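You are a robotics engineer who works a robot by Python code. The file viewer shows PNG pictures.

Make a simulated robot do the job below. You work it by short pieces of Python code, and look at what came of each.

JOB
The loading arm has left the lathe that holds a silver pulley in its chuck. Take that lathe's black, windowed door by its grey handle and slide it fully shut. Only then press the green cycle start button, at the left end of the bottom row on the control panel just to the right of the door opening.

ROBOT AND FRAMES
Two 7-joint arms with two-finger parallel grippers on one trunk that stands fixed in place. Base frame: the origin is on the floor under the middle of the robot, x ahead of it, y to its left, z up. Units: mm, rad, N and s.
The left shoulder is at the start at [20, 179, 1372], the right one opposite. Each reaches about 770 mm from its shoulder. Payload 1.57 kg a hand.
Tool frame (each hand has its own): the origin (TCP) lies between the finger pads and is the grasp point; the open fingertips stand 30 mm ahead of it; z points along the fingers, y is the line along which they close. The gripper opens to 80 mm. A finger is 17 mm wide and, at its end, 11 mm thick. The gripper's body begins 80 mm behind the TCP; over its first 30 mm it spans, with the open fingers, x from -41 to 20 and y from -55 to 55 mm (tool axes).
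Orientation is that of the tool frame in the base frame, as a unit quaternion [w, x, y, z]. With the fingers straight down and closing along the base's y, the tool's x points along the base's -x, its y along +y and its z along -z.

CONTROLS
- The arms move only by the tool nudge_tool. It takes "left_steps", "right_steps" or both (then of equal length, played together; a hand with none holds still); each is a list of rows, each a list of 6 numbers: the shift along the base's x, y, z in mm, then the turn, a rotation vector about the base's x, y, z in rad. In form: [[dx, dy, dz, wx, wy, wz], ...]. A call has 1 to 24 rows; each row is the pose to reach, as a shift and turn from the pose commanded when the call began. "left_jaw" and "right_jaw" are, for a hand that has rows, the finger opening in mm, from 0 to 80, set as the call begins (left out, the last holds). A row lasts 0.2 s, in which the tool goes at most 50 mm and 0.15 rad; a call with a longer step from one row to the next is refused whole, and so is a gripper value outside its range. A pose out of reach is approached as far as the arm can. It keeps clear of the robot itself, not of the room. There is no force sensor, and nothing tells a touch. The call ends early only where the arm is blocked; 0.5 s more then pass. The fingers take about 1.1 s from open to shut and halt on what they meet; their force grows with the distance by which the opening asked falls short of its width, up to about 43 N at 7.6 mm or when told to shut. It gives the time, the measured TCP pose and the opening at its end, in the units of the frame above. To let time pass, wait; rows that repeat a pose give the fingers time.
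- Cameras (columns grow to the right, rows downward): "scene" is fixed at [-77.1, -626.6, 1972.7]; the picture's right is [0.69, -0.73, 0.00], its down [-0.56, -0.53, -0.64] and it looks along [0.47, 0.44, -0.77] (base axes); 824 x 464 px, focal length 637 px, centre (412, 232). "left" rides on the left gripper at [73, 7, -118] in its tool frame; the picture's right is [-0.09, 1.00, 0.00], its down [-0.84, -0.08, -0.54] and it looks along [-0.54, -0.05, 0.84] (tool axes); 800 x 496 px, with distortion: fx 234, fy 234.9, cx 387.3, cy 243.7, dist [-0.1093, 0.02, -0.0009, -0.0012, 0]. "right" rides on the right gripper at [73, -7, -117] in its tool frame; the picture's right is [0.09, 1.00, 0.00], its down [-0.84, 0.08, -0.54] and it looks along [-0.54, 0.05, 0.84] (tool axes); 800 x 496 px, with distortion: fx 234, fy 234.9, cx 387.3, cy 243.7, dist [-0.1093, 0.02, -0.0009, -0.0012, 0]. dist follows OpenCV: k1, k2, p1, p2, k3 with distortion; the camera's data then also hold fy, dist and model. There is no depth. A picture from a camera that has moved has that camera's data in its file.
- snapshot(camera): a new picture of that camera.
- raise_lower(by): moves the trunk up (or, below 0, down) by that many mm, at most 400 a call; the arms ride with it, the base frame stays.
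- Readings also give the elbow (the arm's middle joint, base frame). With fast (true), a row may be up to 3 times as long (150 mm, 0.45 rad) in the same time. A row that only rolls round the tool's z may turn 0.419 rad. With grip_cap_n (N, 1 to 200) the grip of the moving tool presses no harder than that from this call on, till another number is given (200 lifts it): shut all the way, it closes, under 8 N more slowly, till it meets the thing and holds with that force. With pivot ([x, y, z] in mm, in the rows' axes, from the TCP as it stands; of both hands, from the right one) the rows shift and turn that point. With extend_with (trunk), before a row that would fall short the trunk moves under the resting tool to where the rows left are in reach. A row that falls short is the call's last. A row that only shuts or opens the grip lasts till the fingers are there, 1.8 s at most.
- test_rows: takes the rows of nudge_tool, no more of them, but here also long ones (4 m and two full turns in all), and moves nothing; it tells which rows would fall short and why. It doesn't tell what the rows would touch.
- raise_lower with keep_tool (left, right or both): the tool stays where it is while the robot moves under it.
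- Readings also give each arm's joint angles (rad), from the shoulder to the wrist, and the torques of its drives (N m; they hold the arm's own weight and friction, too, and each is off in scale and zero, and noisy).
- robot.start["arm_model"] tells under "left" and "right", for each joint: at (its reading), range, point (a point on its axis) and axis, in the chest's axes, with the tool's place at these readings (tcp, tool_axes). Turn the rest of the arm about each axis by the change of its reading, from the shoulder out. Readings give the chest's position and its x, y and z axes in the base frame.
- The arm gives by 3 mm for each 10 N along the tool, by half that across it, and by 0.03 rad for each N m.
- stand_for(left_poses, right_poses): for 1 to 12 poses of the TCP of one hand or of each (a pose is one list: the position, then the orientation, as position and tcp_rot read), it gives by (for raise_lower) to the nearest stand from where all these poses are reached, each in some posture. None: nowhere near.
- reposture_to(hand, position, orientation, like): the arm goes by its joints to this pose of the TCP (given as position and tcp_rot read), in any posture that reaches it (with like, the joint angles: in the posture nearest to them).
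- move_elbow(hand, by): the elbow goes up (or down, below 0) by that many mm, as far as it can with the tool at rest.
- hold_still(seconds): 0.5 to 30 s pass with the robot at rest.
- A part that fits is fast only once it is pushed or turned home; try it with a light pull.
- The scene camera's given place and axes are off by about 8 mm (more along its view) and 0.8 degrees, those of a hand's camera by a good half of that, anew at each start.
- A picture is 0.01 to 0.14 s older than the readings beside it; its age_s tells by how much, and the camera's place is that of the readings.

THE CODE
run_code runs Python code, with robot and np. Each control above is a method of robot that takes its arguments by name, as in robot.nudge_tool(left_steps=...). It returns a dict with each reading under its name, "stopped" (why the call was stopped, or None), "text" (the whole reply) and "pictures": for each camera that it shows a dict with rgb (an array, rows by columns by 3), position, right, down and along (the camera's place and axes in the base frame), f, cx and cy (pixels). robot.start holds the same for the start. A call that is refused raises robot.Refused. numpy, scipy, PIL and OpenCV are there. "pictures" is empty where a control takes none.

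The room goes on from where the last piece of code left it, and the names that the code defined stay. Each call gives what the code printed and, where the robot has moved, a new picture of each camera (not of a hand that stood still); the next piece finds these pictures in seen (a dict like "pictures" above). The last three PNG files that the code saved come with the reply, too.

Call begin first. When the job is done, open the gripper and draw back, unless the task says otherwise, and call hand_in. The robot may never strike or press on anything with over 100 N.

Request:
begin()

```text
The code runs in /workdir/runs/start0.
time_s: 0.0
left_position: [338.4, -29.0, 1363.1]
left_tcp_rot: [0.001, 0.0, 1.0, 0.0]
left_width: 80.0
left_joint angles: [2.121, 0.26, -1.55, 1.604, 2.11, -1.707, 1.388]
left_joint torques: [10.91, 1.34, 3.94, -2.63, -0.14, 0.04, 0.1]
left_elbow: [267.3, 226.4, 1522.6]
right_position: [274.0, -337.9, 1373.6]
right_tcp_rot: [-0.001, -0.001, 1.0, 0.0]
right_width: 80.1
right_joint angles: [0.089, 2.023, 0.351, 1.929, -0.979, 1.785, -2.658]
right_joint torques: [3.93, 11.08, 3.79, -2.76, -0.06, 0.02, -0.13]
right_elbow: [30.3, -434.7, 1509.3]
trunk travel left (down, up): [-425.0, 145.0]
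chest position: [0.1, 0.3, 1371.3]
chest axes: [[1.0, 0.0, 0.0], [0.0, 1.0, 0.0], [0.0, 0.0, 1.0]]
at 0 s; pictures: scene, right, left
```

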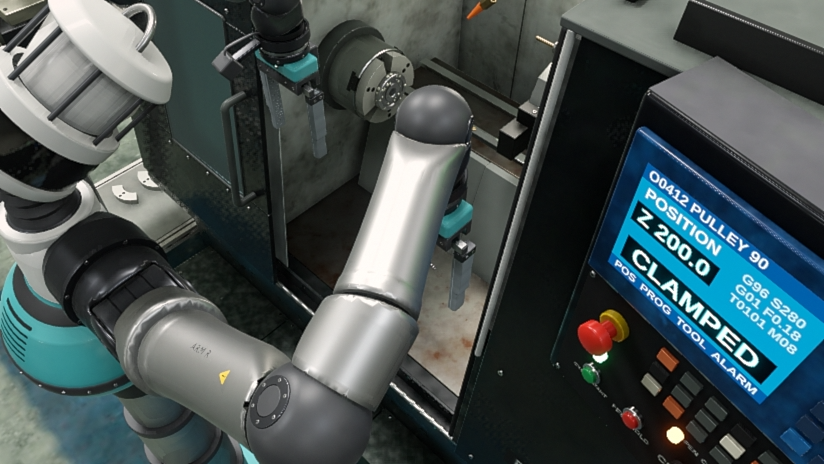

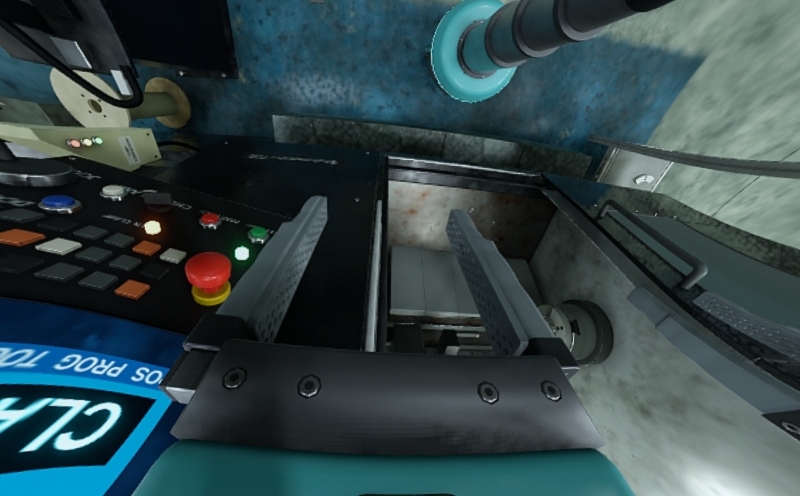

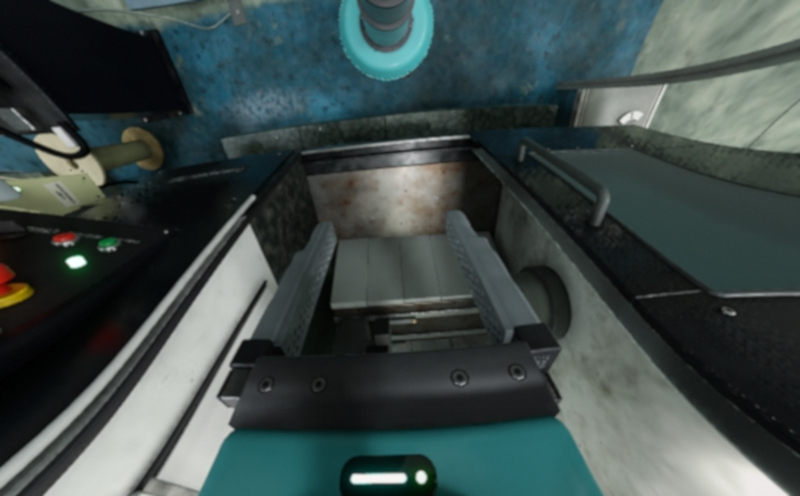

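```python
import numpy as np, cv2
from PIL import Image
S=robot.start
print(S.keys())
for k,p in S['pictures'].items():
    print(k,{a:b for a,b in p.items() if a!='rgb'})
print(S['arm_model'])
def save(p,name,box=None,s=2):
    im=Image.fromarray(p['rgb'])
    if box: im=im.crop(box)
    im=im.resize((int(im.width*s),int(im.height*s)),Image.LANCZOS); im.save(name)
for k,p in S['pictures'].items(): save(p,k+'0.png')
```

```text
dict_keys(['stopped', 'text', 'time_s', 'left_position', 'left_tcp_rot', 'left_width', 'left_joint angles', 'left_joint torques', 'left_elbow', 'right_position', 'right_tcp_rot', 'right_width', 'right_joint angles', 'right_joint torques', 'right_elbow', 'trunk travel left (down, up)', 'chest position', 'chest axes', 'pictures', 'arm_model'])
scene {'position': array([ -77.1, -626.6, 1972.7]), 'right': array([ 0.6856, -0.728 ,  0.    ]), 'down': array([-0.5584, -0.5258, -0.6416]), 'along': array([ 0.4671,  0.4399, -0.767 ]), 'f': 637.4, 'cx': 412.0, 'cy': 232.0, 'age_s': 0.019}
right {'position': array([ 202. , -345.4, 1491.9]), 'right': array([-0.0928,  0.9957,  0.001 ]), 'down': array([0.8361, 0.0774, 0.5432]), 'along': array([ 0.5408,  0.0512, -0.8396]), 'f': 234.0, 'cx': 387.3, 'cy': 243.7, 'fy': 234.9, 'dist': array([-0.1093,  0.02  , -0.0009, -0.0012,  0.    ]), 'model': 'radial', 'age_s': 0.028}
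left {'position': array([ 263.6,  -22.3, 1480.9]), 'right': array([9.180e-02, 9.958e-01, 5.000e-04]), 'down': array([ 0.8363, -0.0774,  0.5429]), 'along': array([ 0.5406, -0.0494, -0.8398]), 'f': 234.0, 'cx': 387.3, 'cy': 243.7, 'fy': 234.9, 'dist': array([-0.1093,  0.02  , -0.0009, -0.0012,  0.    ]), 'model': 'radial', 'age_s': 0.019}
{'left': {'at': [2.12005, 0.25918, -1.54933, 1.60326, 2.11045, -1.70676, 1.38771], 'range': [[-1.15192, 2.96706], [-0.40143, 2.56563], [-2.56563, 2.56563], [0.03491, 2.51327], [-2.86234, 2.86234], [-2.00713, 2.00713], [-3.00197, 3.00197]], 'point': [[20.0, 113.2, 0.0], [20.0, 179.2, 0.0], [92.0, 201.6, 44.1], [265.9, 226.5, 151.2], [305.0, 149.1, 177.3], [338.0, -29.0, 202.1], [338.0, -29.0, 147.1]], 'axis': [[0.0, -1.0, 0.0], [-0.522, 0.0, 0.8529], [-0.8244, -0.2563, -0.5046], [0.5266, -0.0208, -0.8499], [-0.1805, 0.9742, -0.1357], [-0.9833, -0.1822, -0.0001], [-0.0001, 0.0, 1.0]], 'slides': [False, False, False, False, False, False, False], 'tcp': [338.0, -29.0, -7.9], 'tool_axes': [[-1.0, -0.0001, -0.0001], [-0.0001, 1.0, 0.0], [0.0001, 0.0, -1.0]]}, 'right': {'at': [0.08954, 2.02266, 0.35011, 1.92876, -0.9793, 1.78617, -2.65726], 'range': [[-1.15192, 2.96706], [-0.40143, 2.56563], [-2.56563, 2.56563], [0.03491, 2.51327], [-2.86234, 2.86234], [-2.00713, 2.00713], [-3.00197, 3.00197]], 'point': [[20.0, -113.2, 0.0], [20.0, -179.2, 0.0], [16.6, -257.8, 38.0], [34.3, -437.0, 137.7], [116.6, -420.1, 171.5], [274.6, -336.9, 210.7], [274.6, -336.9, 155.7]], 'axis': [[0.0, -1.0, 0.0], [-0.996, 0.0, -0.0894], [-0.039, -0.8997, 0.4348], [-0.4173, 0.4101, 0.811], [0.8641, 0.4555, 0.2142], [-0.4664, 0.8846, 0.0003], [0.0003, 0.0004, -1.0]], 'slides': [False, False, False, False, False, False, False], 'tcp': [274.6, -336.8, 0.7], 'tool_axes': [[-1.0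, -0.001, -0.0003], [-0.001, 1.0, 0.0004], [0.0003, 0.0004, -1.0]]}}
at 0 s; pictures: scene0.png, right0.png, left0.png
```

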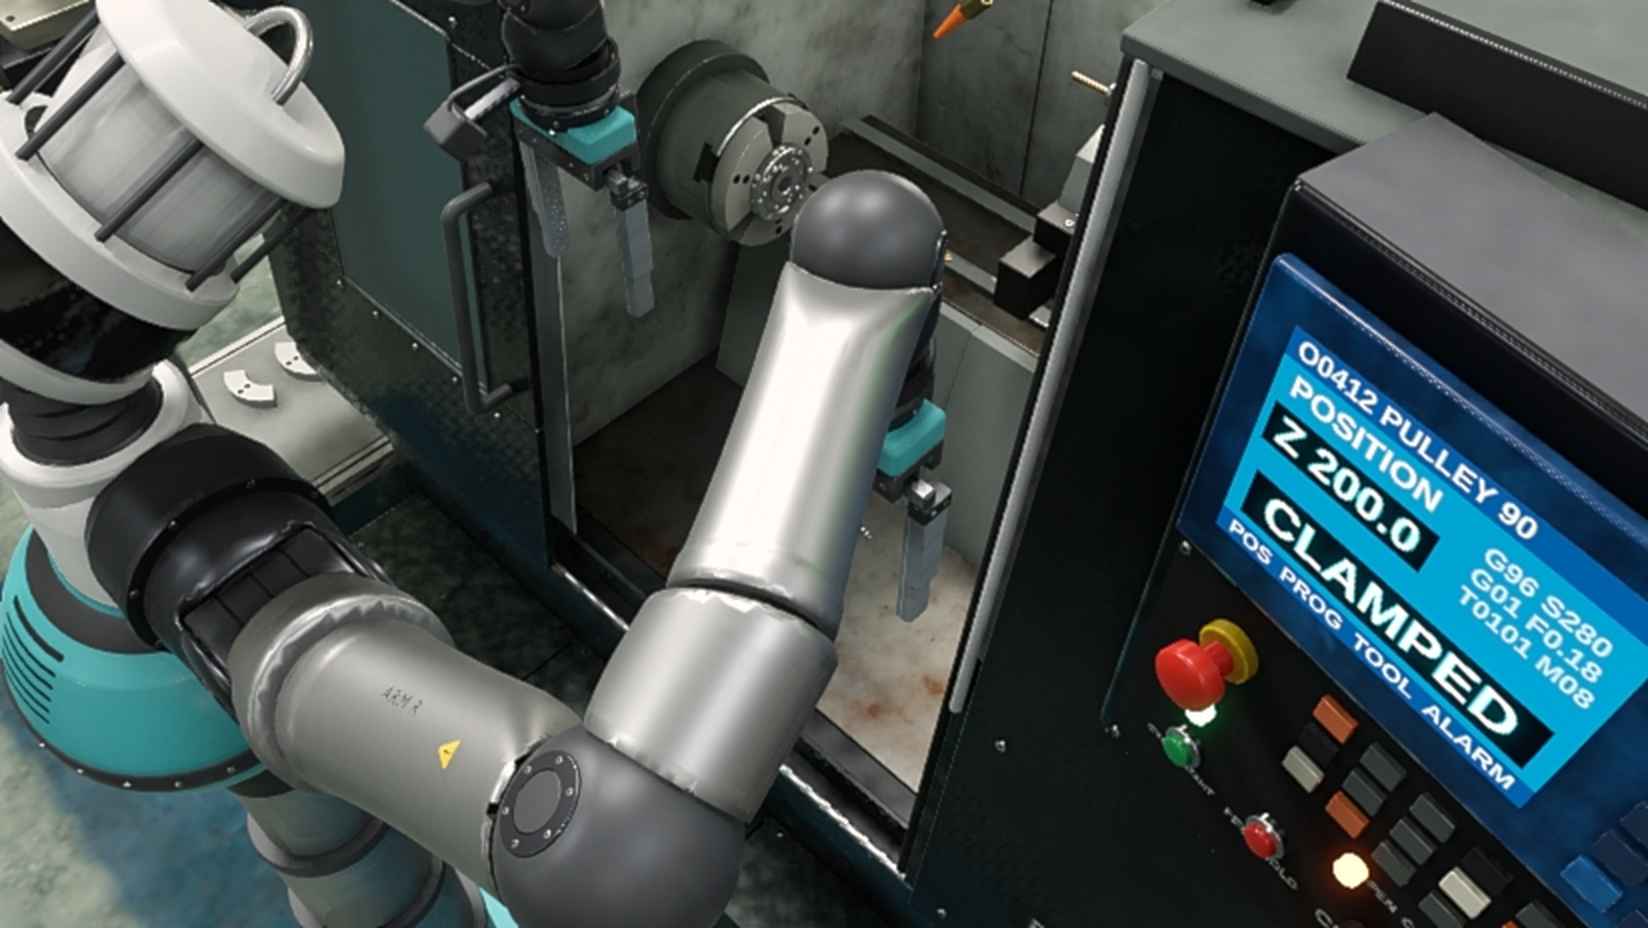

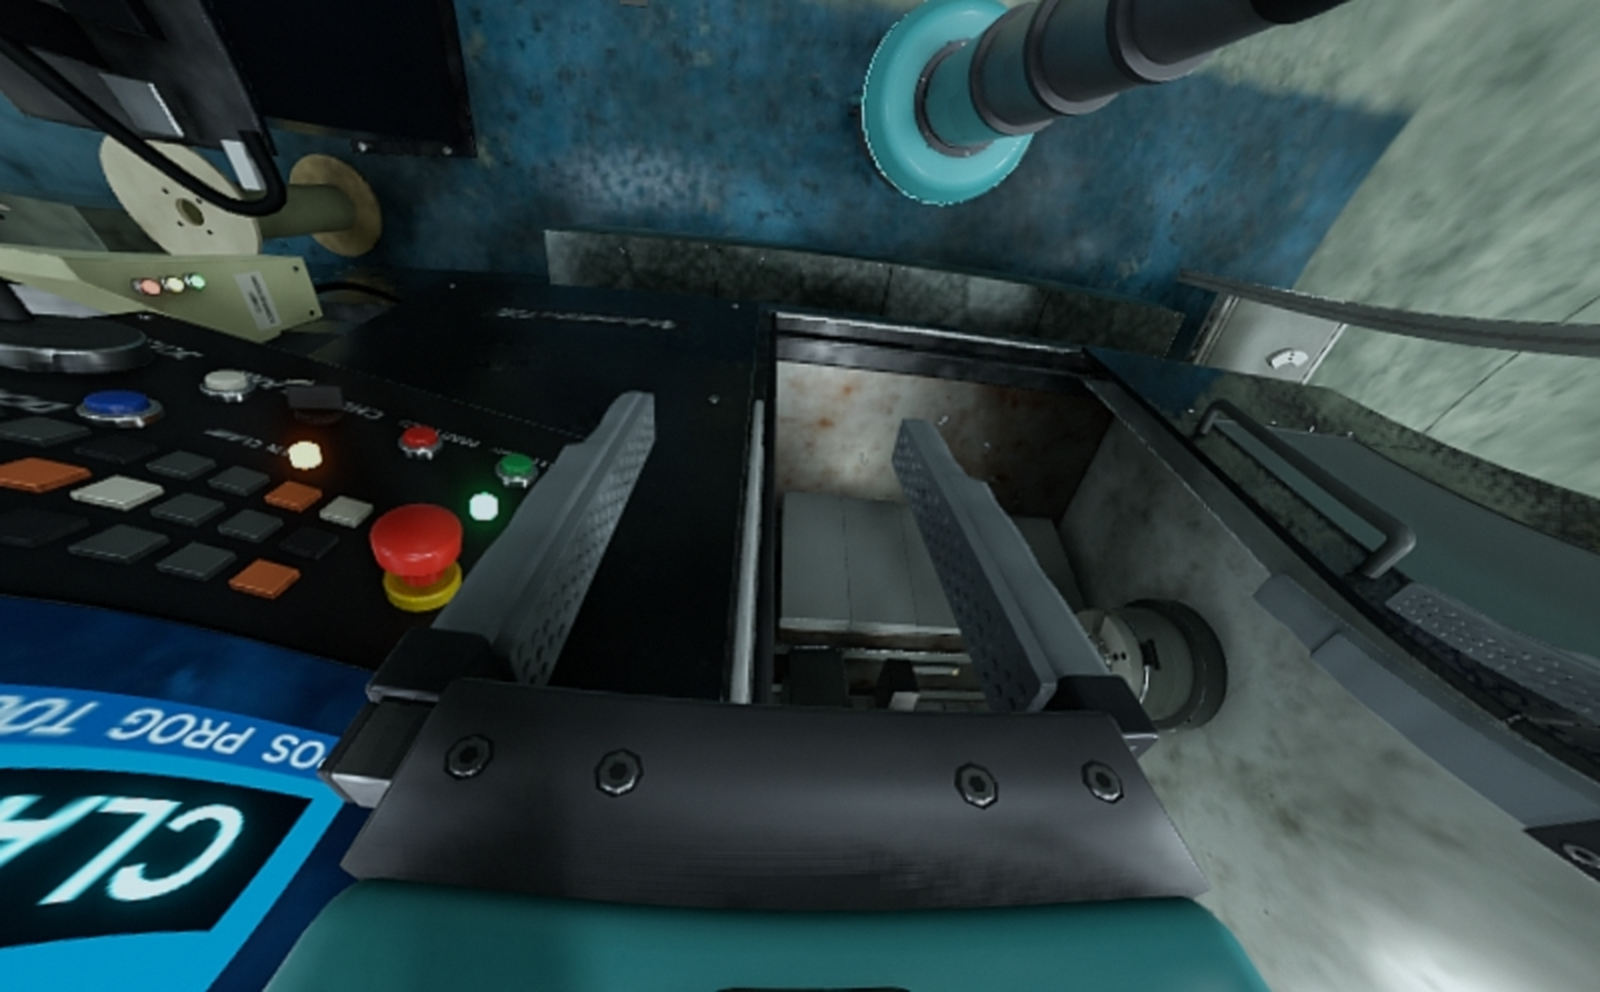

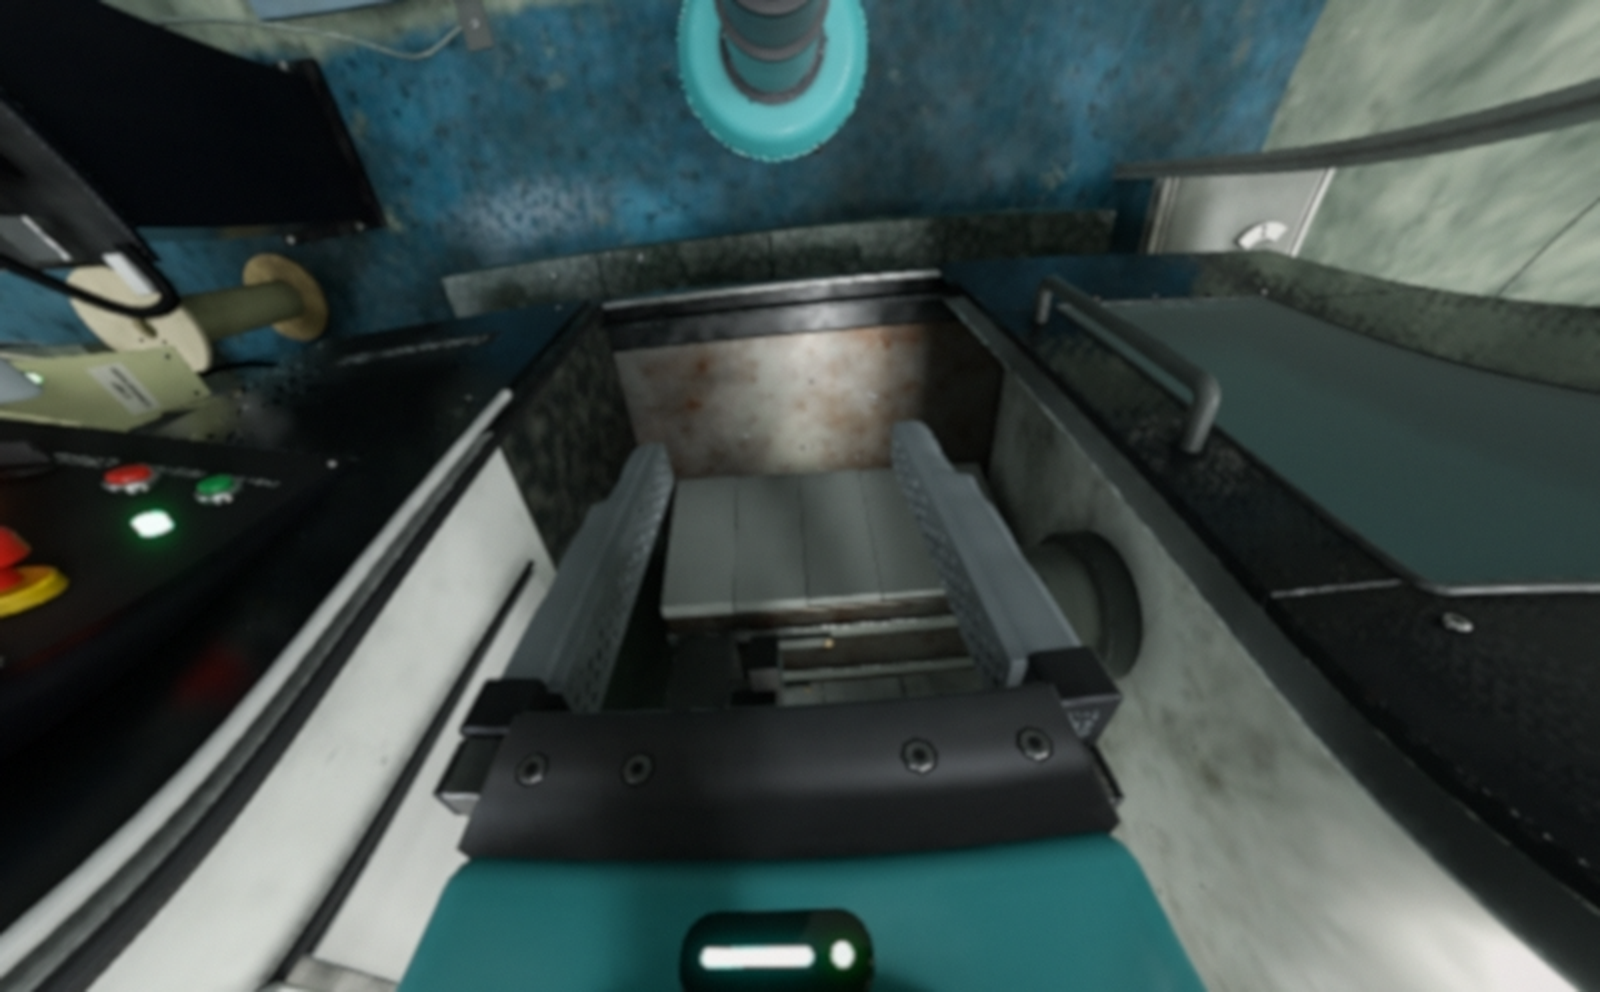

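```python
from scipy.spatial.transform import Rotation as Rot
def ray(p,u,v):
    if 'dist' in p:
        K=np.array([[p['f'],0,p['cx']],[0,p['fy'],p['cy']],[0,0,1]])
        n=cv2.undistortPointsIter(np.array([[[u,v]]],float),K,np.array(p['dist']),None,None,(3,200,1e-9))[0,0]
    else: n=[(u-p['cx'])/p['f'],(v-p['cy'])/p['f']]
    d=n[0]*np.array(p['right'])+n[1]*np.array(p['down'])+np.array(p['along'])
    return np.array(p['position'],float),d/np.linalg.norm(d)
def proj(p,X):
    X=np.atleast_2d(X)-p['position']
    c=np.stack([X@p['right'],X@p['down'],X@p['along']],1)
    x=c[:,0]/c[:,2];y=c[:,1]/c[:,2]
    if 'dist' in p:
        k1,k2,p1,p2,k3=p['dist'];r2=x*x+y*y
        f=1+k1*r2+k2*r2*r2
        x,y=x*f+2*p1*x*y+p2*(r2+2*x*x),y*f+p1*(r2+2*y*y)+2*p2*x*y
    return np.stack([p['cx']+p['f']*x,p['cy']+p.get('fy',p['f'])*y],1)
def tri(obs):
    A=np.zeros((3,3));b=np.zeros(3);rs=[]
    for p,u,v in obs:
        o,d=ray(p,u,v);M=np.eye(3)-np.outer(d,d);A+=M;b+=M@o;rs.append((o,M))
    X=np.linalg.solve(A,b)
    return X.round(1),[round(float(np.linalg.norm(M@(X-o))),1) for o,M in rs]
def onplane(p,u,v,ax,val):
    o,d=ray(p,u,v);return (o+d*(val-o[ax])/d[ax]).round(1)
P0=S['pictures'];sc,L0,R0=P0['scene'],P0['left'],P0['right']
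def t3(s,l,r):
    return tri([(p,q[0]/2,q[1]/2) for p,q in ((sc,s),(L0,l),(R0,r)) if q])
print('upper foot',t3((487,192),(1192,447),(1372,572)))
print('lower foot',t3((508,392),(1043,320),(1200,433)))
print('upper corner',t3((452,212),(1208,388),(1403,535)))
print('lower corner',t3((476,403),(1050,284),(1219,405)))
print('green',t3((1178,748),(216,484),(517,463)))
print('red',t3((1259,838),(126,474),(420,437)))
print('lamp',t3((1200,715),(152,523),(484,506)))
print('estop',t3((1185,672),None,(416,535)))
print('strip low end',t3((957,708),(505,395),(759,402)))
print('door low right corner',t3((553,565),(942,270),(1085,350)))
print('opening low right corner',t3((905,875),(597,303),(773,313)))
print('screw',t3((1001,745),(468,398),(714,399)))
print('panel screw',t3((1115,731),(333,463),None))
```

```text
upper foot (array([ 425.8,  270.2, 1208.1]), [13.2, 9.3, 4.1])
lower foot (array([402.8, 286.9, 939. ]), [16.1, 10.1, 7.0])
upper corner (array([ 388. ,  280.1, 1196.9]), [11.7, 9.9, 3.0])
lower corner (array([360.3, 285.5, 947.6]), [15.3, 11.7, 3.7])
green (array([ 398.6, -524.7, 1180. ]), [10.5, 10.2, 6.0])
red (array([ 380.1, -599. , 1181.7]), [11.3, 10.9, 6.2])
lamp (array([ 402.7, -527.4, 1229.5]), [12.6, 10.6, 5.9])
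estop (array([ 356.8, -514.1, 1315.7]), [3.6, 3.6])
strip low end (array([ 410.6, -340.2,  994.9]), [12.7, 13.2, 3.5])
door low right corner (array([377.8, 248.6, 670.1]), [14.7, 14.8, 1.1])
opening low right corner (array([ 379. , -329.9,  669.3]), [13.6, 12.2, 1.4])
screw (array([ 410.9, -389.8,  992.1]), [13.5, 12.1, 4.8])
panel screw (array([ 419.3, -470.3, 1113.1]), [11.5, 11.5])
at 0 s; pictures: none, as the robot has not moved
```

```python
pts={'upper foot':((487,192),(1192,447),(1372,572)),'lower foot':((508,392),(1043,320),(1200,433)),
'upper corner':((452,212),(1208,388),(1403,535)),'lower corner':((476,403),(1050,284),(1219,405)),
'green':((1178,748),(216,484),(517,463)),'red':((1259,838),(126,474),(420,437)),'lamp':((1200,715),(152,523),(484,506)),
'strip':((957,708),(505,395),(759,402)),'doorLR':((553,565),(942,270),(1085,350)),'openLR':((905,875),(597,303),(773,313)),'screw':((1001,745),(468,398),(714,399))}
for k,(s,l,r) in pts.items():
    print(k,'LR',t3(None,l,r),'SL',t3(s,l,None),'SR',t3(s,None,r))
print('black thing white tag',t3(None,(123,272),(243,165)))
print('cable',t3(None,(140,308),(255,210)))
print('cabinet corner',t3(None,(384,224),(476,155)))
print('base',t3(None,(773,65),(950,100)))
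print('pole bottom',t3(None,(1118,172),(1182,277)))
print('yellow box screw',t3(None,(167,356),(297,268)))
save(R0,'a.png',(0,0,300,300),4); save(L0,'b.png',(0,0,300,300),4); save(sc,'c.png',(540,280,824,464),5)
```

```text
upper foot LR (array([ 426.6,  256.2, 1215.2]), [1.7, 1.7]) SL (array([ 335.9,  115.7, 1347.1]), [9.4, 9.4]) SR (array([ 432.7,  296.9, 1193.3]), [7.6, 7.6])
lower foot LR (array([405.6, 272. , 953.6]), [0.8, 0.8]) SL (array([399. , 286.4, 939.1]), [13.0, 13.0]) SR (array([427.6, 360.1, 870.3]), [8.4, 8.4])
upper corner LR (array([ 385.5,  257. , 1209.1]), [1.7, 1.7]) SL (array([ 389.6,  286.5, 1190.7]), [10.8, 10.8]) SR (array([ 395.5,  311.1, 1181.1]), [5.1, 5.1])
lower corner LR (array([363.2, 270.5, 958.7]), [2.9, 2.9]) SL (array([355.1, 277.7, 959.8]), [13.3, 13.3]) SR (array([383.5, 367.3, 872.7]), [2.5, 2.5])
green LR (array([ 410.1, -539.4, 1169.9]), [4.0, 4.0]) SL (array([ 399.6, -521.1, 1178.2]), [9.7, 9.7]) SR (array([ 385.2, -522.7, 1192.9]), [4.7, 4.7])
red LR (array([ 392.5, -619.5, 1169.6]), [4.0, 4.0]) SL (array([ 381.4, -596.1, 1178.7]), [10.5, 10.5]) SR (array([ 368.5, -596. , 1192. ]), [5.7, 5.7])
lamp LR (array([ 415.5, -541.7, 1222. ]), [2.9, 2.9]) SL (array([ 403.1, -524.3, 1226.8]), [11.1, 11.1]) SR (array([ 389.4, -525.4, 1240.1]), [6.7, 6.7])
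strip LR (array([ 418.5, -344.2,  991. ]), [7.0, 7.0]) SL (array([ 410.7, -338. ,  996.3]), [12.8, 12.8]) SR (array([ 396.8, -342.2, 1009.5]), [6.0, 6.0])
doorLR LR (array([381.3, 236.8, 687.6]), [6.9, 6.9]) SL (array([378.5, 249.7, 666.5]), [14.7, 14.7]) SR (array([401.2, 328. , 561.6]), [0.4, 0.4])
openLR LR (array([ 384.7, -331.5,  674.1]), [5.4, 5.4]) SL (array([ 378.3, -329.5,  669.7]), [12.9, 12.9]) SR (array([ 376.8, -326.8,  655.5]), [7.3, 7.3])
screw LR (array([ 420.4, -396.3,  984.5]), [5.5, 5.5]) SL (array([ 410.4, -386.7,  992.9]), [12.5, 12.5]) SR (array([ 395.5, -391.3, 1011.6]), [7.2, 7.2])
black thing white tag (array([  211.3, -1252.9,   622.4]), [11.8, 11.8])
cable (array([  273.1, -1233.2,   654.7]), [9.4, 9.4])
cabinet corner (array([ 1.6480e+02, -1.1831e+03, -1.0000e-01]), [16.4, 16.4])
base (array([  1.4,  -0.5, 312.3]), [22.9, 22.9])
pole bottom (array([248.8, 925. ,  54.4]), [3.0, 3.0])
yellow box screw (array([  343. , -1071.5,   779.7]), [11.2, 11.2])
at 0 s; pictures: a.png, b.png, c.png
```

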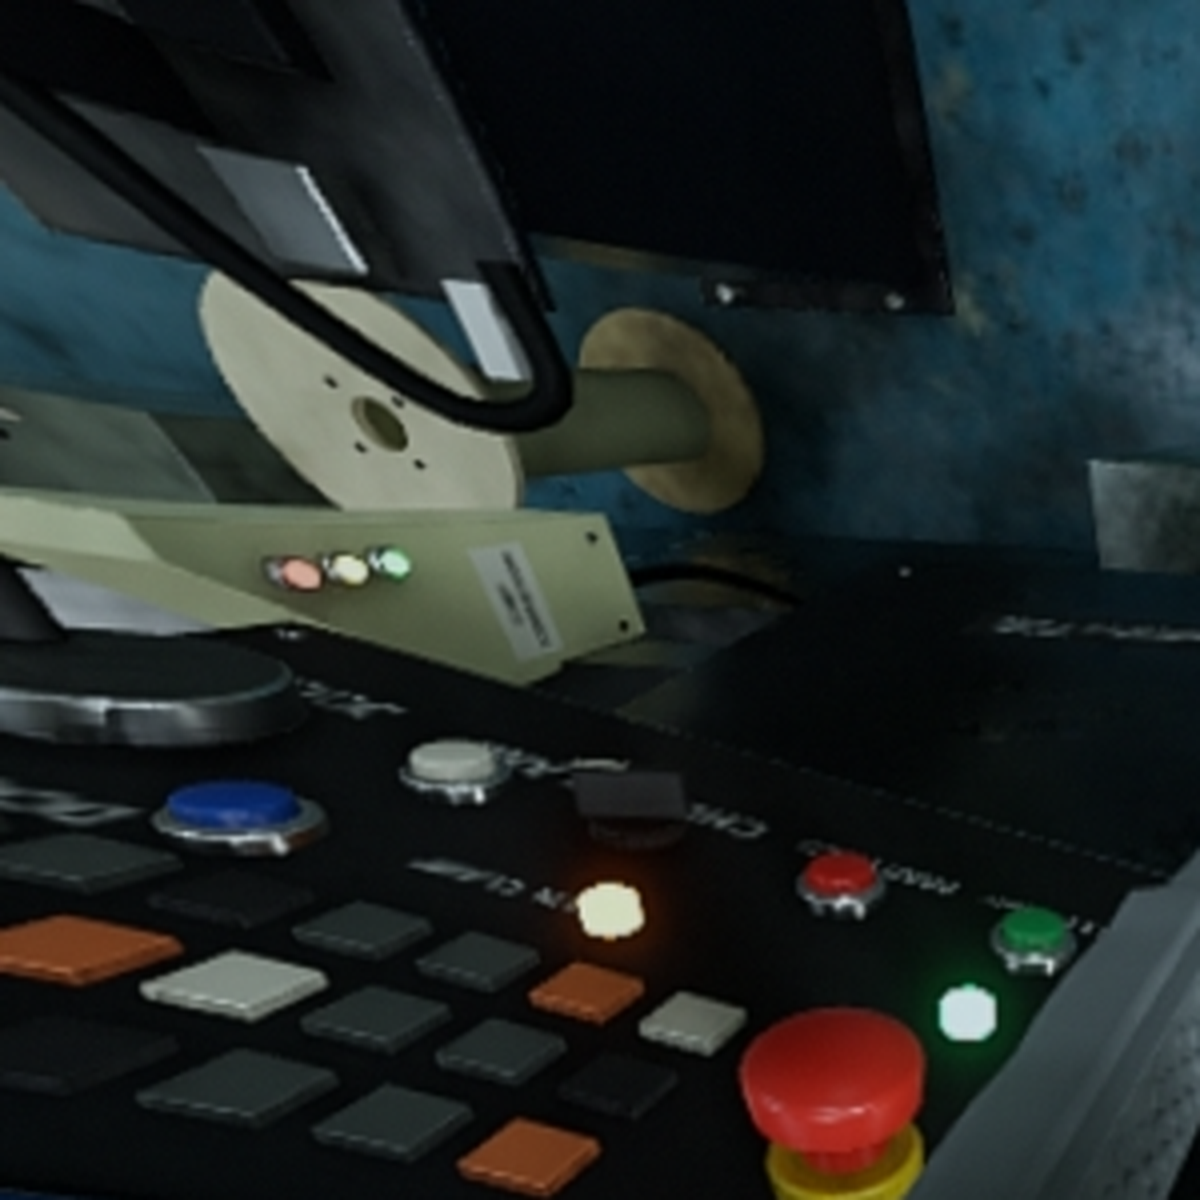

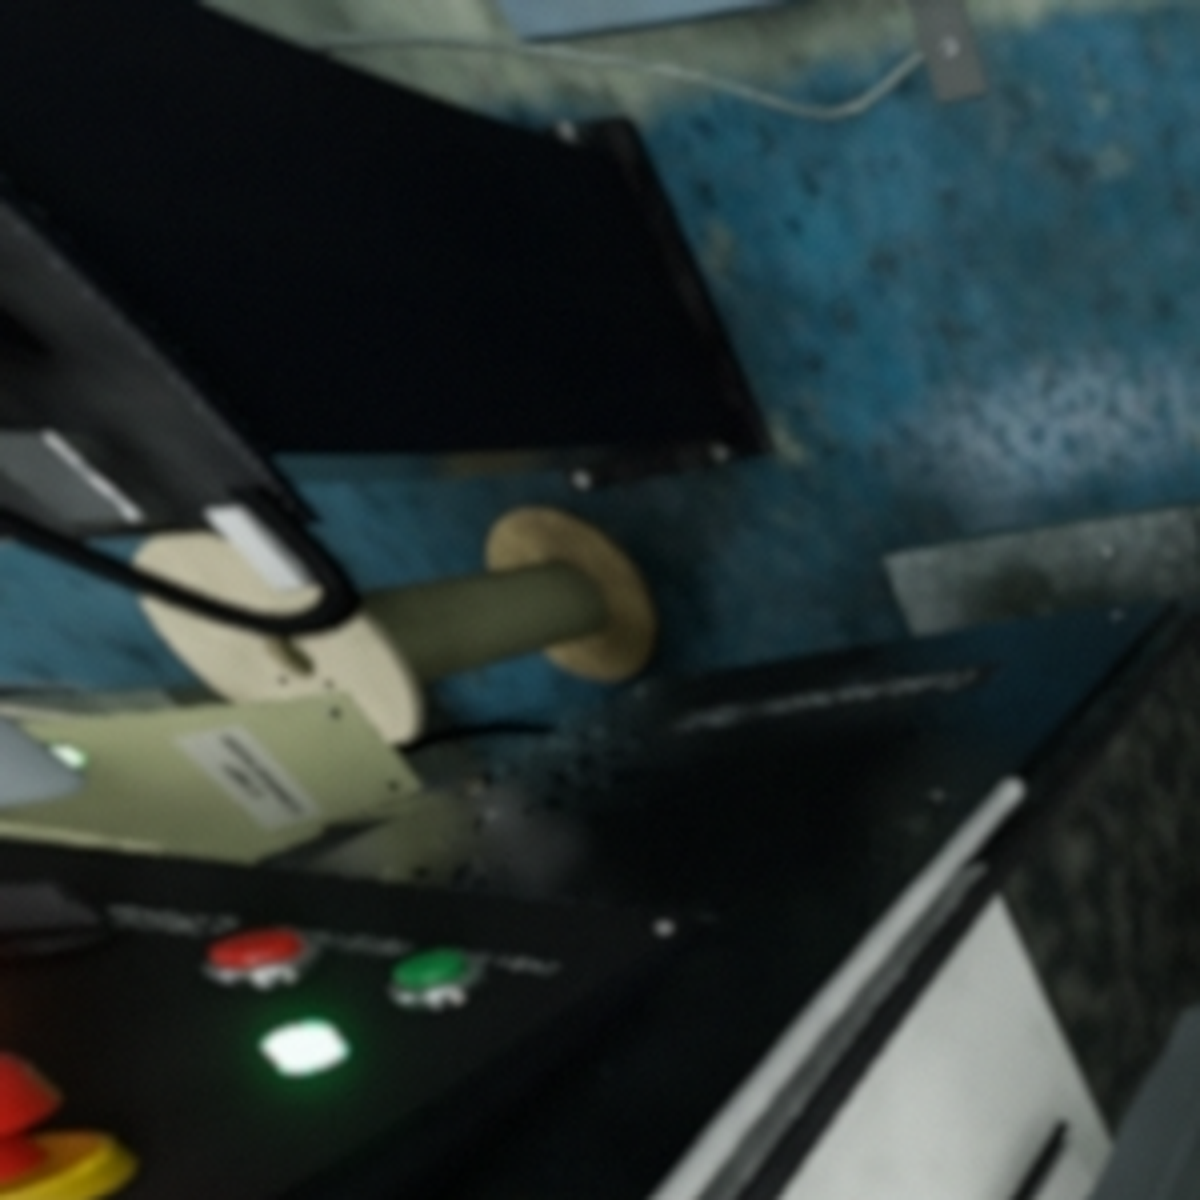

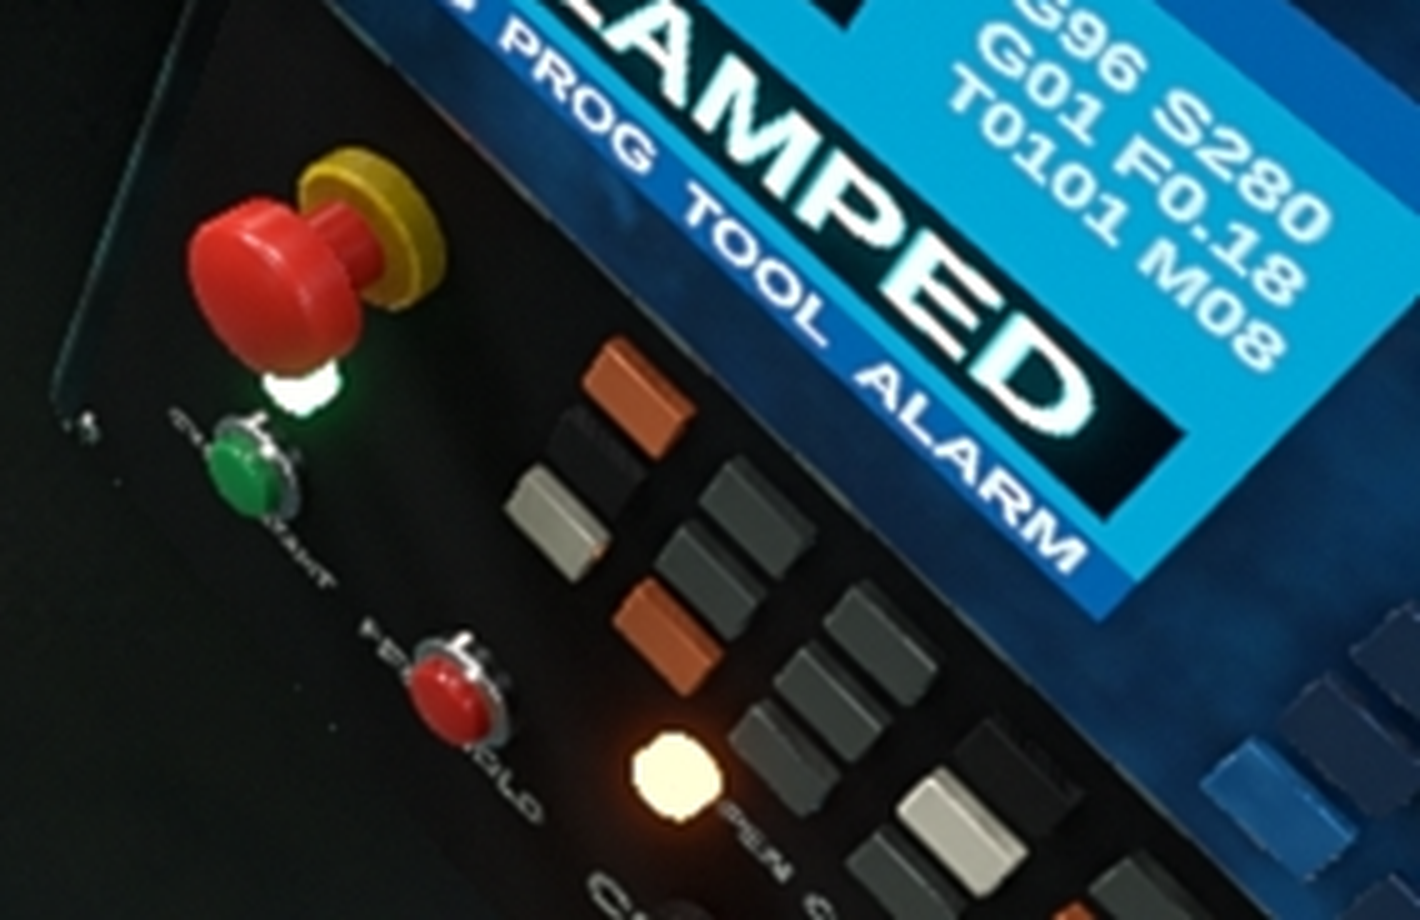

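```python
def q2R(q): return Rot.from_quat([q[1],q[2],q[3],q[0]])
def R2q(R):
    q=R.as_quat(); return [q[3],q[0],q[1],q[2]]
def ori(yaw,pitch,roll=0):
    a,p=np.radians(yaw),np.radians(pitch)
    z=np.array([np.cos(p)*np.cos(a),np.cos(p)*np.sin(a),-np.sin(p)]);y=np.array([-np.sin(a),np.cos(a),0]);x=np.cross(y,z)
    return Rot.from_matrix(np.stack([x,y,z],1))*Rot.from_rotvec([0,0,np.radians(roll)])
cmd={h:(np.array(S[h+'_position'],float),q2R(S[h+'_tcp_rot'])) for h in('left','right')}
last=S
def rel(h,pos,R):
    p0,R0_=cmd[h]
    return [float(v) for v in list(np.array(pos)-p0)+list((R*R0_.inv()).as_rotvec())]
def test(h,poses):
    r=robot.test_rows(**{h+'_steps':[rel(h,p,R) for p,R in poses]})
    print(r['text']);return r
for pit in (30,45):
  for yaw in (0,-20):
    print('---',pit,yaw)
    R=ori(yaw,pit);z=R.as_matrix()[:,2];H=np.array([375,270,1100.])
    test('left',[([280,100,1280],ori(0,65)),(H-90*z,R),(H,R)]+[(H+[0,-d,0],R) for d in (100,200,300,400,500,560,600)])
```

```text
--- 30 0
left hand would fall short: row 1, 2, 3, 4, 5, 6, 8, 9, 10 (row 1: joint 4 at its end (1 is at the shoulder); short by 11.0 mm and 0.035 rad; no clear posture reaches the last pose from here; with extend_with the robot looks for a place from which the rows are in reach)
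--- 30 -20
left hand would fall short: row 1, 2, 3, 4, 5, 6, 7, 9, 10 (row 1: joint 4 at its end (1 is at the shoulder); short by 11.0 mm and 0.035 rad; no clear posture reaches the last pose from here; it does with the tool turned by [-0.122, 0.052, -0.227] rad about the base axes; with extend_with the robot looks for a place from which the rows are in reach)
--- 45 0
left hand would fall short: row 1, 2, 3, 4, 5, 6, 9, 10 (row 1: joint 4 at its end (1 is at the shoulder); short by 11.0 mm and 0.035 rad; no clear posture reaches the last pose from here; it does with the tool turned by [-0.367, 0.0, -0.367] rad about the base axes; with extend_with the robot looks for a place from which the rows are in reach)
--- 45 -20
left hand would fall short: row 1, 2, 3, 4, 5, 6, 9, 10 (row 1: joint 4 at its end (1 is at the shoulder); short by 11.0 mm and 0.035 rad; no clear posture reaches the last pose from here; it does with the tool turned by [-0.175, 0.07, -0.192] rad about the base axes; with extend_with the robot looks for a place from which the rows are in reach)
at 0 s; pictures: scene
```

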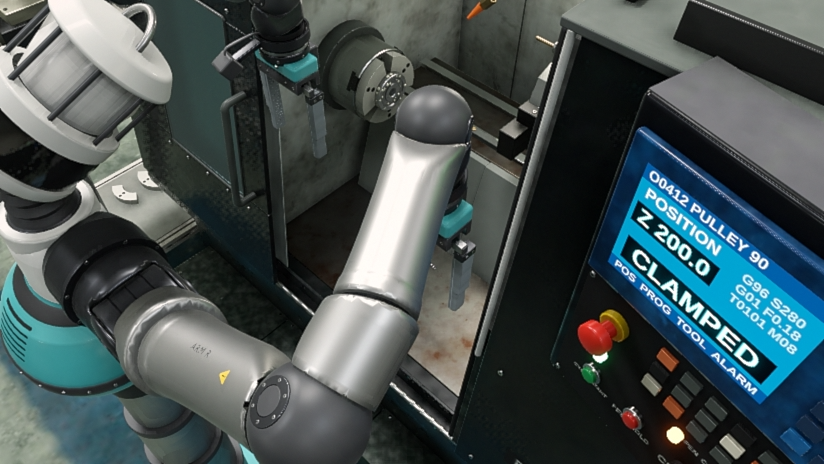

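```python
from scipy.optimize import least_squares
AM=S['arm_model']
def rotm(a,t):
    K=np.array([[0,-a[2],a[1]],[a[2],0,-a[0]],[-a[1],a[0],0]]);return np.eye(3)+np.sin(t)*K+(1-np.cos(t))*K@K
for h in AM:
    AM[h]['ax']=[np.array(a)/np.linalg.norm(a) for a in AM[h]['axis']];AM[h]['pt']=[np.array(a) for a in AM[h]['point']]
def fk(h,q,cz=1371.3):
    m=AM[h];R=np.eye(3);t=np.zeros(3);pts=[];axs=[]
    for i in range(7):
        pts.append(R@m['pt'][i]+t);axs.append(R@m['ax'][i])
        Ri=rotm(m['ax'][i],q[i]-m['at'][i]);t=t+R@(m['pt'][i]-Ri@m['pt'][i]);R=R@Ri
    c=np.array([0,0,cz])
    return R@np.array(m['tcp'])+t+c,R@np.array(m['tool_axes']).T,np.array(pts)+c,np.array(axs)
for q4 in (0.035,1,1.6,2,2.513):
    q=np.array(AM['left']['at']);q[3]=q4;_,_,pts,_=fk('left',q);print(q4,np.linalg.norm(pts[5]-pts[1]))
def ik(h,pos,R,q0,cz=1371.3,w=0.5):
    lo,hi=np.array(AM[h]['range']).T
    Rm=R.as_matrix()
    def f(q):
        p,Rq,_,_=fk(h,q,cz)
        return np.r_[p-pos,300*Rot.from_matrix(Rq@Rm.T).as_rotvec(),w*(q-q0)]
    r=least_squares(f,np.clip(q0,lo+.03,hi-.03),bounds=(lo+.02,hi-.02),max_nfev=60)
    return r.x,np.linalg.norm(r.fun[:6])
for h in ('left','right'):
  sh=np.array([20,179 if h=='left' else -179,1371.3])
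  for pit in (0,20,40,55):
    for yaw in (-40,-20,0,20,40):
        z=ori(yaw,pit).as_matrix()[:,2]
        d=[np.linalg.norm(np.array([375,y,1100.])-210*z-sh) for y in np.linspace(270,-320,30)]
        print(h,pit,yaw,int(d[0]),int(min(d)),int(d[-1]))
```

```text
0.035 560.8719240000124
1 518.6896123554745
1.6 431.072685595702
2 350.72920035257533
2.513 227.98353203608661
left 0 -40 402 333 493
left 0 -20 353 313 530
left 0 0 320 307 586
left 0 20 314 313 651
left 0 40 336 336 716
left 20 -40 358 285 468
left 20 -20 306 261 504
left 20 0 270 254 560
left 20 20 262 261 624
left 20 40 287 287 687
left 40 -40 331 269 478
left 40 -20 285 245 507
left 40 0 254 237 552
left 40 20 247 245 605
left 40 40 269 269 659
left 55 -40 327 280 506
left 55 -20 292 261 527
left 55 0 270 254 560
left 55 20 266 261 600
left 55 40 281 280 641
right 0 -40 672 333 333
right 0 -20 608 313 321
right 0 0 544 307 338
right 0 20 490 313 379
right 0 40 458 333 432
right 20 -40 642 285 285
right 20 -20 579 261 271
right 20 0 515 254 290
right 20 20 462 261 334
right 20 40 430 285 391
right 40 -40 614 268 271
right 40 -20 560 245 259
right 40 0 507 237 275
right 40 20 464 245 313
right 40 40 437 268 363
right 55 -40 596 280 287
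right 55 -20 555 261 279
right 55 0 516 254 291
right 55 20 484 261 318
right 55 40 465 280 355
at 0 s; pictures: none, as the robot has not moved
```

```python
for pit,yaw,hz in ((25,-25,1100),(40,-25,1100),(25,-35,1100),(10,-25,1100),(25,-25,1050),(40,-35,1050),(55,-30,1100)):
    print('---',pit,yaw,hz)
    R=ori(yaw,pit);z=R.as_matrix()[:,2];H=np.array([375,270,hz*1.])
    test('left',[([300,-29,1250],ori(0,90)),([290,300,1150],ori(yaw,90)),(H-90*z,R),(H,R)]+[(H+[0,-d,0],R) for d in (100,200,300,400,500,560,600)])
```

```text
--- 25 -25 1100
left hand would fall short: row 10, 11 (row 10: the arm would meet the robot's body; short by 30.0 mm and 0.0 rad; no clear posture reaches the last pose from here; it does with the tool turned by [-0.105, 0.052, -0.244] rad about the base axes; with extend_with the robot looks for a place from which the rows are in reach)
--- 40 -25 1100
left hand would fall short: row 11 (row 11: the arm would meet the robot's body; short by 34.0 mm and 0.0 rad; no clear posture reaches the last pose from here; it does with the tool turned by [-0.157, 0.07, -0.192] rad about the base axes; with extend_with the robot looks for a place from which the rows are in reach)
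--- 25 -35 1100
left hand would fall short: row 4, 5, 6, 7, 8, 9, 10, 11 (row 4: joint 3, 5 at its end (1 is at the shoulder); short by 19.0 mm and 0.0 rad; another posture of the arm reaches the last pose; with extend_with the robot looks for a place from which the rows are in reach)
--- 10 -25 1100
left hand would fall short: row 10, 11 (row 10: the arm would meet the robot's body; short by 10.0 mm and 0.0 rad; no clear posture reaches the last pose from here; it does with the tool turned by [-0.035, 0.017, -0.262] rad about the base axes; with extend_with the robot looks for a place from which the rows are in reach)
--- 25 -25 1050
left hand would fall short: row 10, 11 (row 10: the arm would meet the robot's body; short by 29.0 mm and 0.0 rad; no clear posture reaches the last pose from here; it does with the tool turned by [-0.105, 0.052, -0.244] rad about the base axes; with extend_with the robot looks for a place from which the rows are in reach)
--- 40 -35 1050
left hand would fall short: row 11 (row 11: the arm would meet the robot's body; short by 30.0 mm and 0.0 rad; no clear posture reaches the last pose from here; it does with the tool turned by [-0.14, 0.105, -0.192] rad about the base axes; with extend_with the robot looks for a place from which the rows are in reach)
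--- 55 -30 1100
left hand would fall short: row 11 (row 11: joint 2 at its end (1 is at the shoulder); short by 37.0 mm and 0.0 rad; no clear posture reaches the last pose from here; it does with the tool turned by [-0.192, 0.105, -0.157] rad about the base axes; with extend_with the robot looks for a place from which the rows are in reach)
at 0 s; pictures: scene
```

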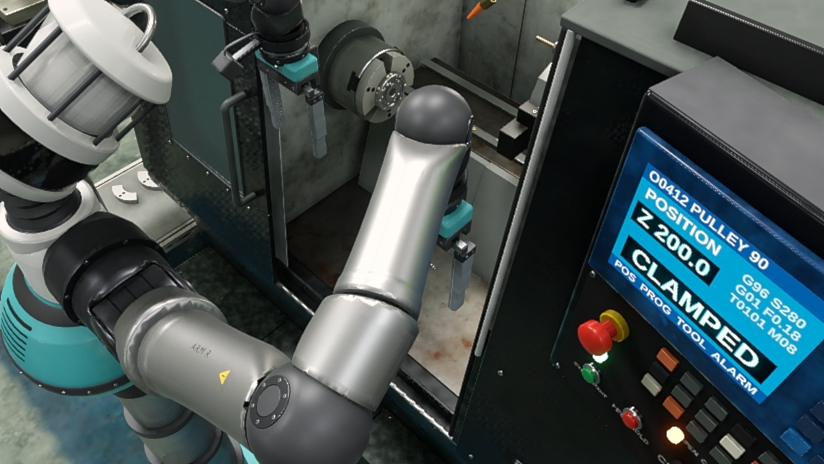

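```python
for pit,yaw,hz in ((25,25,1100),(40,25,1100),(25,35,1100),(10,30,1100),(40,35,1100),(55,30,1100)):
    print('--- right',pit,yaw,hz)
    R=ori(yaw,pit);z=R.as_matrix()[:,2];H=np.array([375,270,hz*1.])
    test('right',[([290,-338,1150],ori(yaw,90)),(H+[0,-600,0]-70*z,R),(H+[0,-300,0]-70*z,R),(H-70*z,R),(H,R)]+[(H+[0,-d,0],R) for d in (100,200,300,400,500,560,600)])
for pit,yaw,hz in ((25,-45,1100),(40,-45,1100),(10,-40,1100),(25,-40,1150)):
    print('--- left',pit,yaw,hz)
    R=ori(yaw,pit);z=R.as_matrix()[:,2];H=np.array([375,270,hz*1.])
    test('left',[([300,-29,1250],ori(0,90)),([290,300,1150],ori(yaw,90)),(H-90*z,R),(H,R)]+[(H+[0,-d,0],R) for d in (100,200,300,400,500,560,600)])
```

```text
--- right 25 25 1100
right hand would fall short: row 2, 3, 4, 5, 6, 7, 8, 9, 10, 11 (row 2: joint 7 at its end (1 is at the shoulder); short by 30.0 mm and 0.873 rad; another posture of the arm reaches the last pose; with extend_with the robot looks for a place from which the rows are in reach)
--- right 40 25 1100
right hand would fall short: row 2, 3, 4, 5, 6, 7, 8, 12 (row 2: joint 7 at its end (1 is at the shoulder); short by 29.0 mm and 0.646 rad; another posture of the arm reaches the last pose; with extend_with the robot looks for a place from which the rows are in reach)
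--- right 25 35 1100
right hand would fall short: row 1, 2, 3, 4, 5, 6, 7, 8, 9, 10, 12 (row 1: joint 7 at its end (1 is at the shoulder); short by 45.0 mm and 0.122 rad; another posture of the arm reaches the last pose; with extend_with the robot looks for a place from which the rows are in reach)
--- right 10 30 1100
right hand would fall short: row 1, 2, 3, 4, 5, 6, 7, 8, 9 (row 1: joint 7 at its end (1 is at the shoulder); short by 10.0 mm and 0.035 rad; another posture of the arm reaches the last pose; with extend_with the robot looks for a place from which the rows are in reach)
--- right 40 35 1100
right hand would fall short: row 1, 2, 3, 4, 5, 6, 7, 8, 9, 11 (row 1: joint 7 at its end (1 is at the shoulder); short by 45.0 mm and 0.122 rad; another posture of the arm reaches the last pose; with extend_with the robot looks for a place from which the rows are in reach)
--- right 55 30 1100
right hand would fall short: row 1, 2, 3, 4, 5, 6, 7, 8 (row 1: joint 7 at its end (1 is at the shoulder); short by 10.0 mm and 0.035 rad; another posture of the arm reaches the last pose; with extend_with the robot looks for a place from which the rows are in reach)
--- left 25 -45 1100
left hand would fall short: row 4, 5, 6, 7, 8, 9, 10, 11 (row 4: joint 3, 5 at its end (1 is at the shoulder); short by 22.0 mm and 0.0 rad; another posture of the arm reaches the last pose; with extend_with the robot looks for a place from which the rows are in reach)
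--- left 40 -45 1100
every row is in reach
--- left 10 -40 1100
left hand would fall short: row 4, 5, 6, 7, 8, 9, 10, 11 (row 4: joint 2, 3 at its end (1 is at the shoulder); short by 61.0 mm and 0.0 rad; another posture of the arm reaches the last pose; with extend_with the robot looks for a place from which the rows are in reach)
--- left 25 -40 1150
left hand would fall short: row 5, 6, 7, 8 (row 5: the arm can't take that pose from this posture; short by 46.0 mm and 0.0 rad; another posture of the arm reaches the last pose; with extend_with the robot looks for a place from which the rows are in reach)
at 0 s; pictures: scene
```

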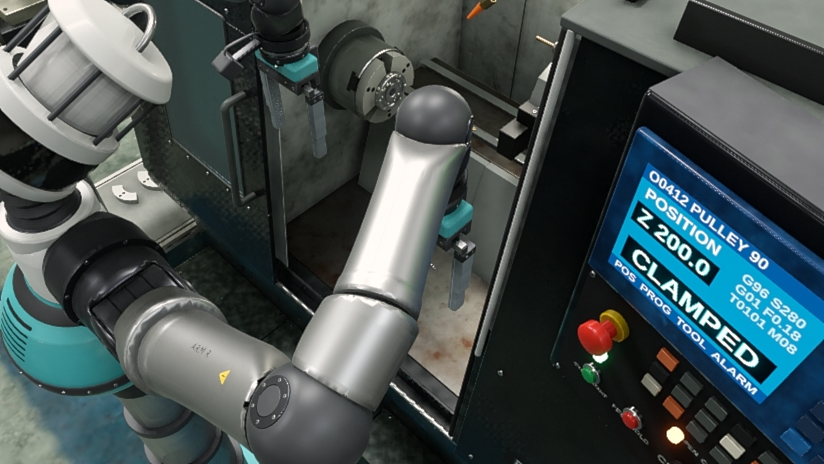

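```python
B=np.array([400,-530,1178.])
for pit,yaw,roll in ((0,-14,0),(15,-14,0),(30,-14,0),(0,-14,90),(0,-14,-90),(15,-14,90),(15,-14,-90),(15,-14,180)):
    print('--- right',pit,yaw,roll)
    R=ori(yaw,pit,roll);z=R.as_matrix()[:,2]
    test('right',[([250,-450,1250],ori(yaw,90,roll/2)),([250,-480,1200],ori(yaw,60,roll)),(B-130*z,R),(B-70*z,R),(B-20*z,R)])
```

```text
--- right 0 -14 0
every row is in reach
--- right 15 -14 0
every row is in reach
--- right 30 -14 0
every row is in reach
--- right 0 -14 90
every row is in reach
--- right 0 -14 -90
right hand would fall short: row 1, 2, 3, 4, 5 (row 1: joint 6, 7 at its end (1 is at the shoulder); short by 80.0 mm and 0.262 rad; another posture of the arm reaches the last pose; with extend_with the robot looks for a place from which the rows are in reach)
--- right 15 -14 90
every row is in reach
--- right 15 -14 -90
right hand would fall short: row 1, 2, 3, 4, 5 (row 1: joint 6, 7 at its end (1 is at the shoulder); short by 80.0 mm and 0.262 rad; another posture of the arm reaches the last pose; with extend_with the robot looks for a place from which the rows are in reach)
--- right 15 -14 180
right hand would fall short: row 2, 3, 4, 5 (row 2: joint 7 at its end (1 is at the shoulder); short by 33.0 mm and 2.601 rad; another posture of the arm reaches the last pose; with extend_with the robot looks for a place from which the rows are in reach)
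at 0 s; pictures: scene
```

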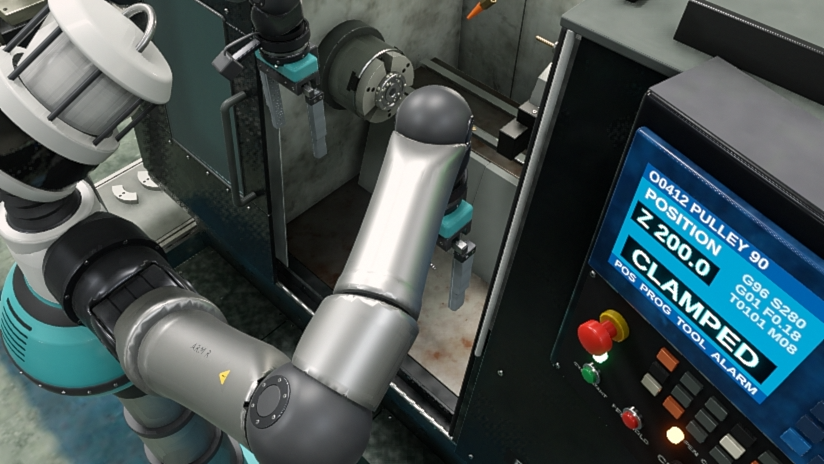

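```python
from scipy.spatial.transform import Slerp
def interp(h,wps,ds=25,da=0.09):
    p,R=cmd[h];out=[]
    for p1,R1 in wps:
        p1=np.array(p1,float);rv=(R1*R.inv()).as_rotvec()
        n=int(max(1,np.ceil(np.linalg.norm(p1-p)/ds-1e-6),np.ceil(np.linalg.norm(rv)/da-1e-6)))
        for i in range(1,n+1): out.append((p+(p1-p)*i/n,Rot.from_rotvec(rv*i/n)*R))
        p,R=p1,R1
    return out
def show(h,r):
    p=np.array(r[h+'_position']);R=q2R(r[h+'_tcp_rot'])
    print(h,'t',r['time_s'],'pos',p,'err',(p-cmd[h][0]).round(1),'rot err',(R*cmd[h][1].inv()).as_rotvec().round(3),'w',r[h+'_width'],'elbow',r[h+'_elbow'],'stopped',r['stopped'])
    print('   q',r[h+'_joint angles'],'tau',r[h+'_joint torques'],'chest',r['chest position'])
def go(h,wps,ds=25,da=0.09,jaw=None,check=True,**kw):
    global last
    path=interp(h,wps,ds,da)
    if check:
        t=robot.test_rows(**{h+'_steps':[rel(h,p,R) for p,R in wps]})
        if 'every row is in reach' not in t['text']:
            print('NOT MOVED:',t['text']);return None
    for i in range(0,len(path),24):
        ch=path[i:i+24];a={h+'_steps':[rel(h,p,R) for p,R in ch]}
        if jaw is not None and i==0: a[h+'_jaw']=jaw
        r=robot.nudge_tool(**a,**kw);last=r;cmd[h]=ch[-1]
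        show(h,r)
        if r['stopped'] or np.linalg.norm(np.array(r[h+'_position'])-cmd[h][0])>12:
            print('!!',r['text']);return r
    return r
r=go('right',[([250,-440,1260],ori(-14,90)),([250,-480,1200],ori(-14,60)),([255,-500,1200],ori(-14,25))])
print(r['text'])
```

```text
right t 4.5 pos [ 254.2 -497.7 1199.4] err [-0.8  2.3 -0.6] rot err [ 0.002 -0.004 -0.002] w 80.1 elbow [-181.4, -391.7, 1360.8] stopped None
   q [1.583, 2.426, -1.922, 2.264, -2.346, 0.208, -2.555] tau [-2.22, -0.15, 4.54, 2.63, -0.09, -0.88, -0.09] chest [1.1, 0.3, 1372.1]
time_s: 4.5
left_position: [338.3, -29.0, 1363.2]
left_tcp_rot: [0.001, 0.0, 1.0, 0.0]
left_width: 80.0
left_joint angles: [2.119, 0.26, -1.55, 1.606, 2.108, -1.705, 1.389]
left_joint torques: [11.17, 1.34, 4.2, -2.84, -0.1, -0.01, 0.1]
left_elbow: [267.4, 229.1, 1527.2]
right_position: [254.2, -497.7, 1199.4]
right_tcp_rot: [0.535, 0.104, 0.836, -0.065]
right_width: 80.1
right_joint angles: [1.583, 2.426, -1.922, 2.264, -2.346, 0.208, -2.555]
right_joint torques: [-2.22, -0.15, 4.54, 2.63, -0.09, -0.88, -0.09]
right_elbow: [-181.4, -391.7, 1360.8]
right joints allow a turn about the tool's z of: [6.109, -1.047]
trunk travel left (down, up): [-425.0, 145.0]
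chest position: [1.1, 0.3, 1372.1]
chest axes: [[1.0, 0.0, 0.0001], [0.0, 1.0, 0.0], [-0.0001, 0.0, 1.0]]
at 4 s; pictures: scene, right
```

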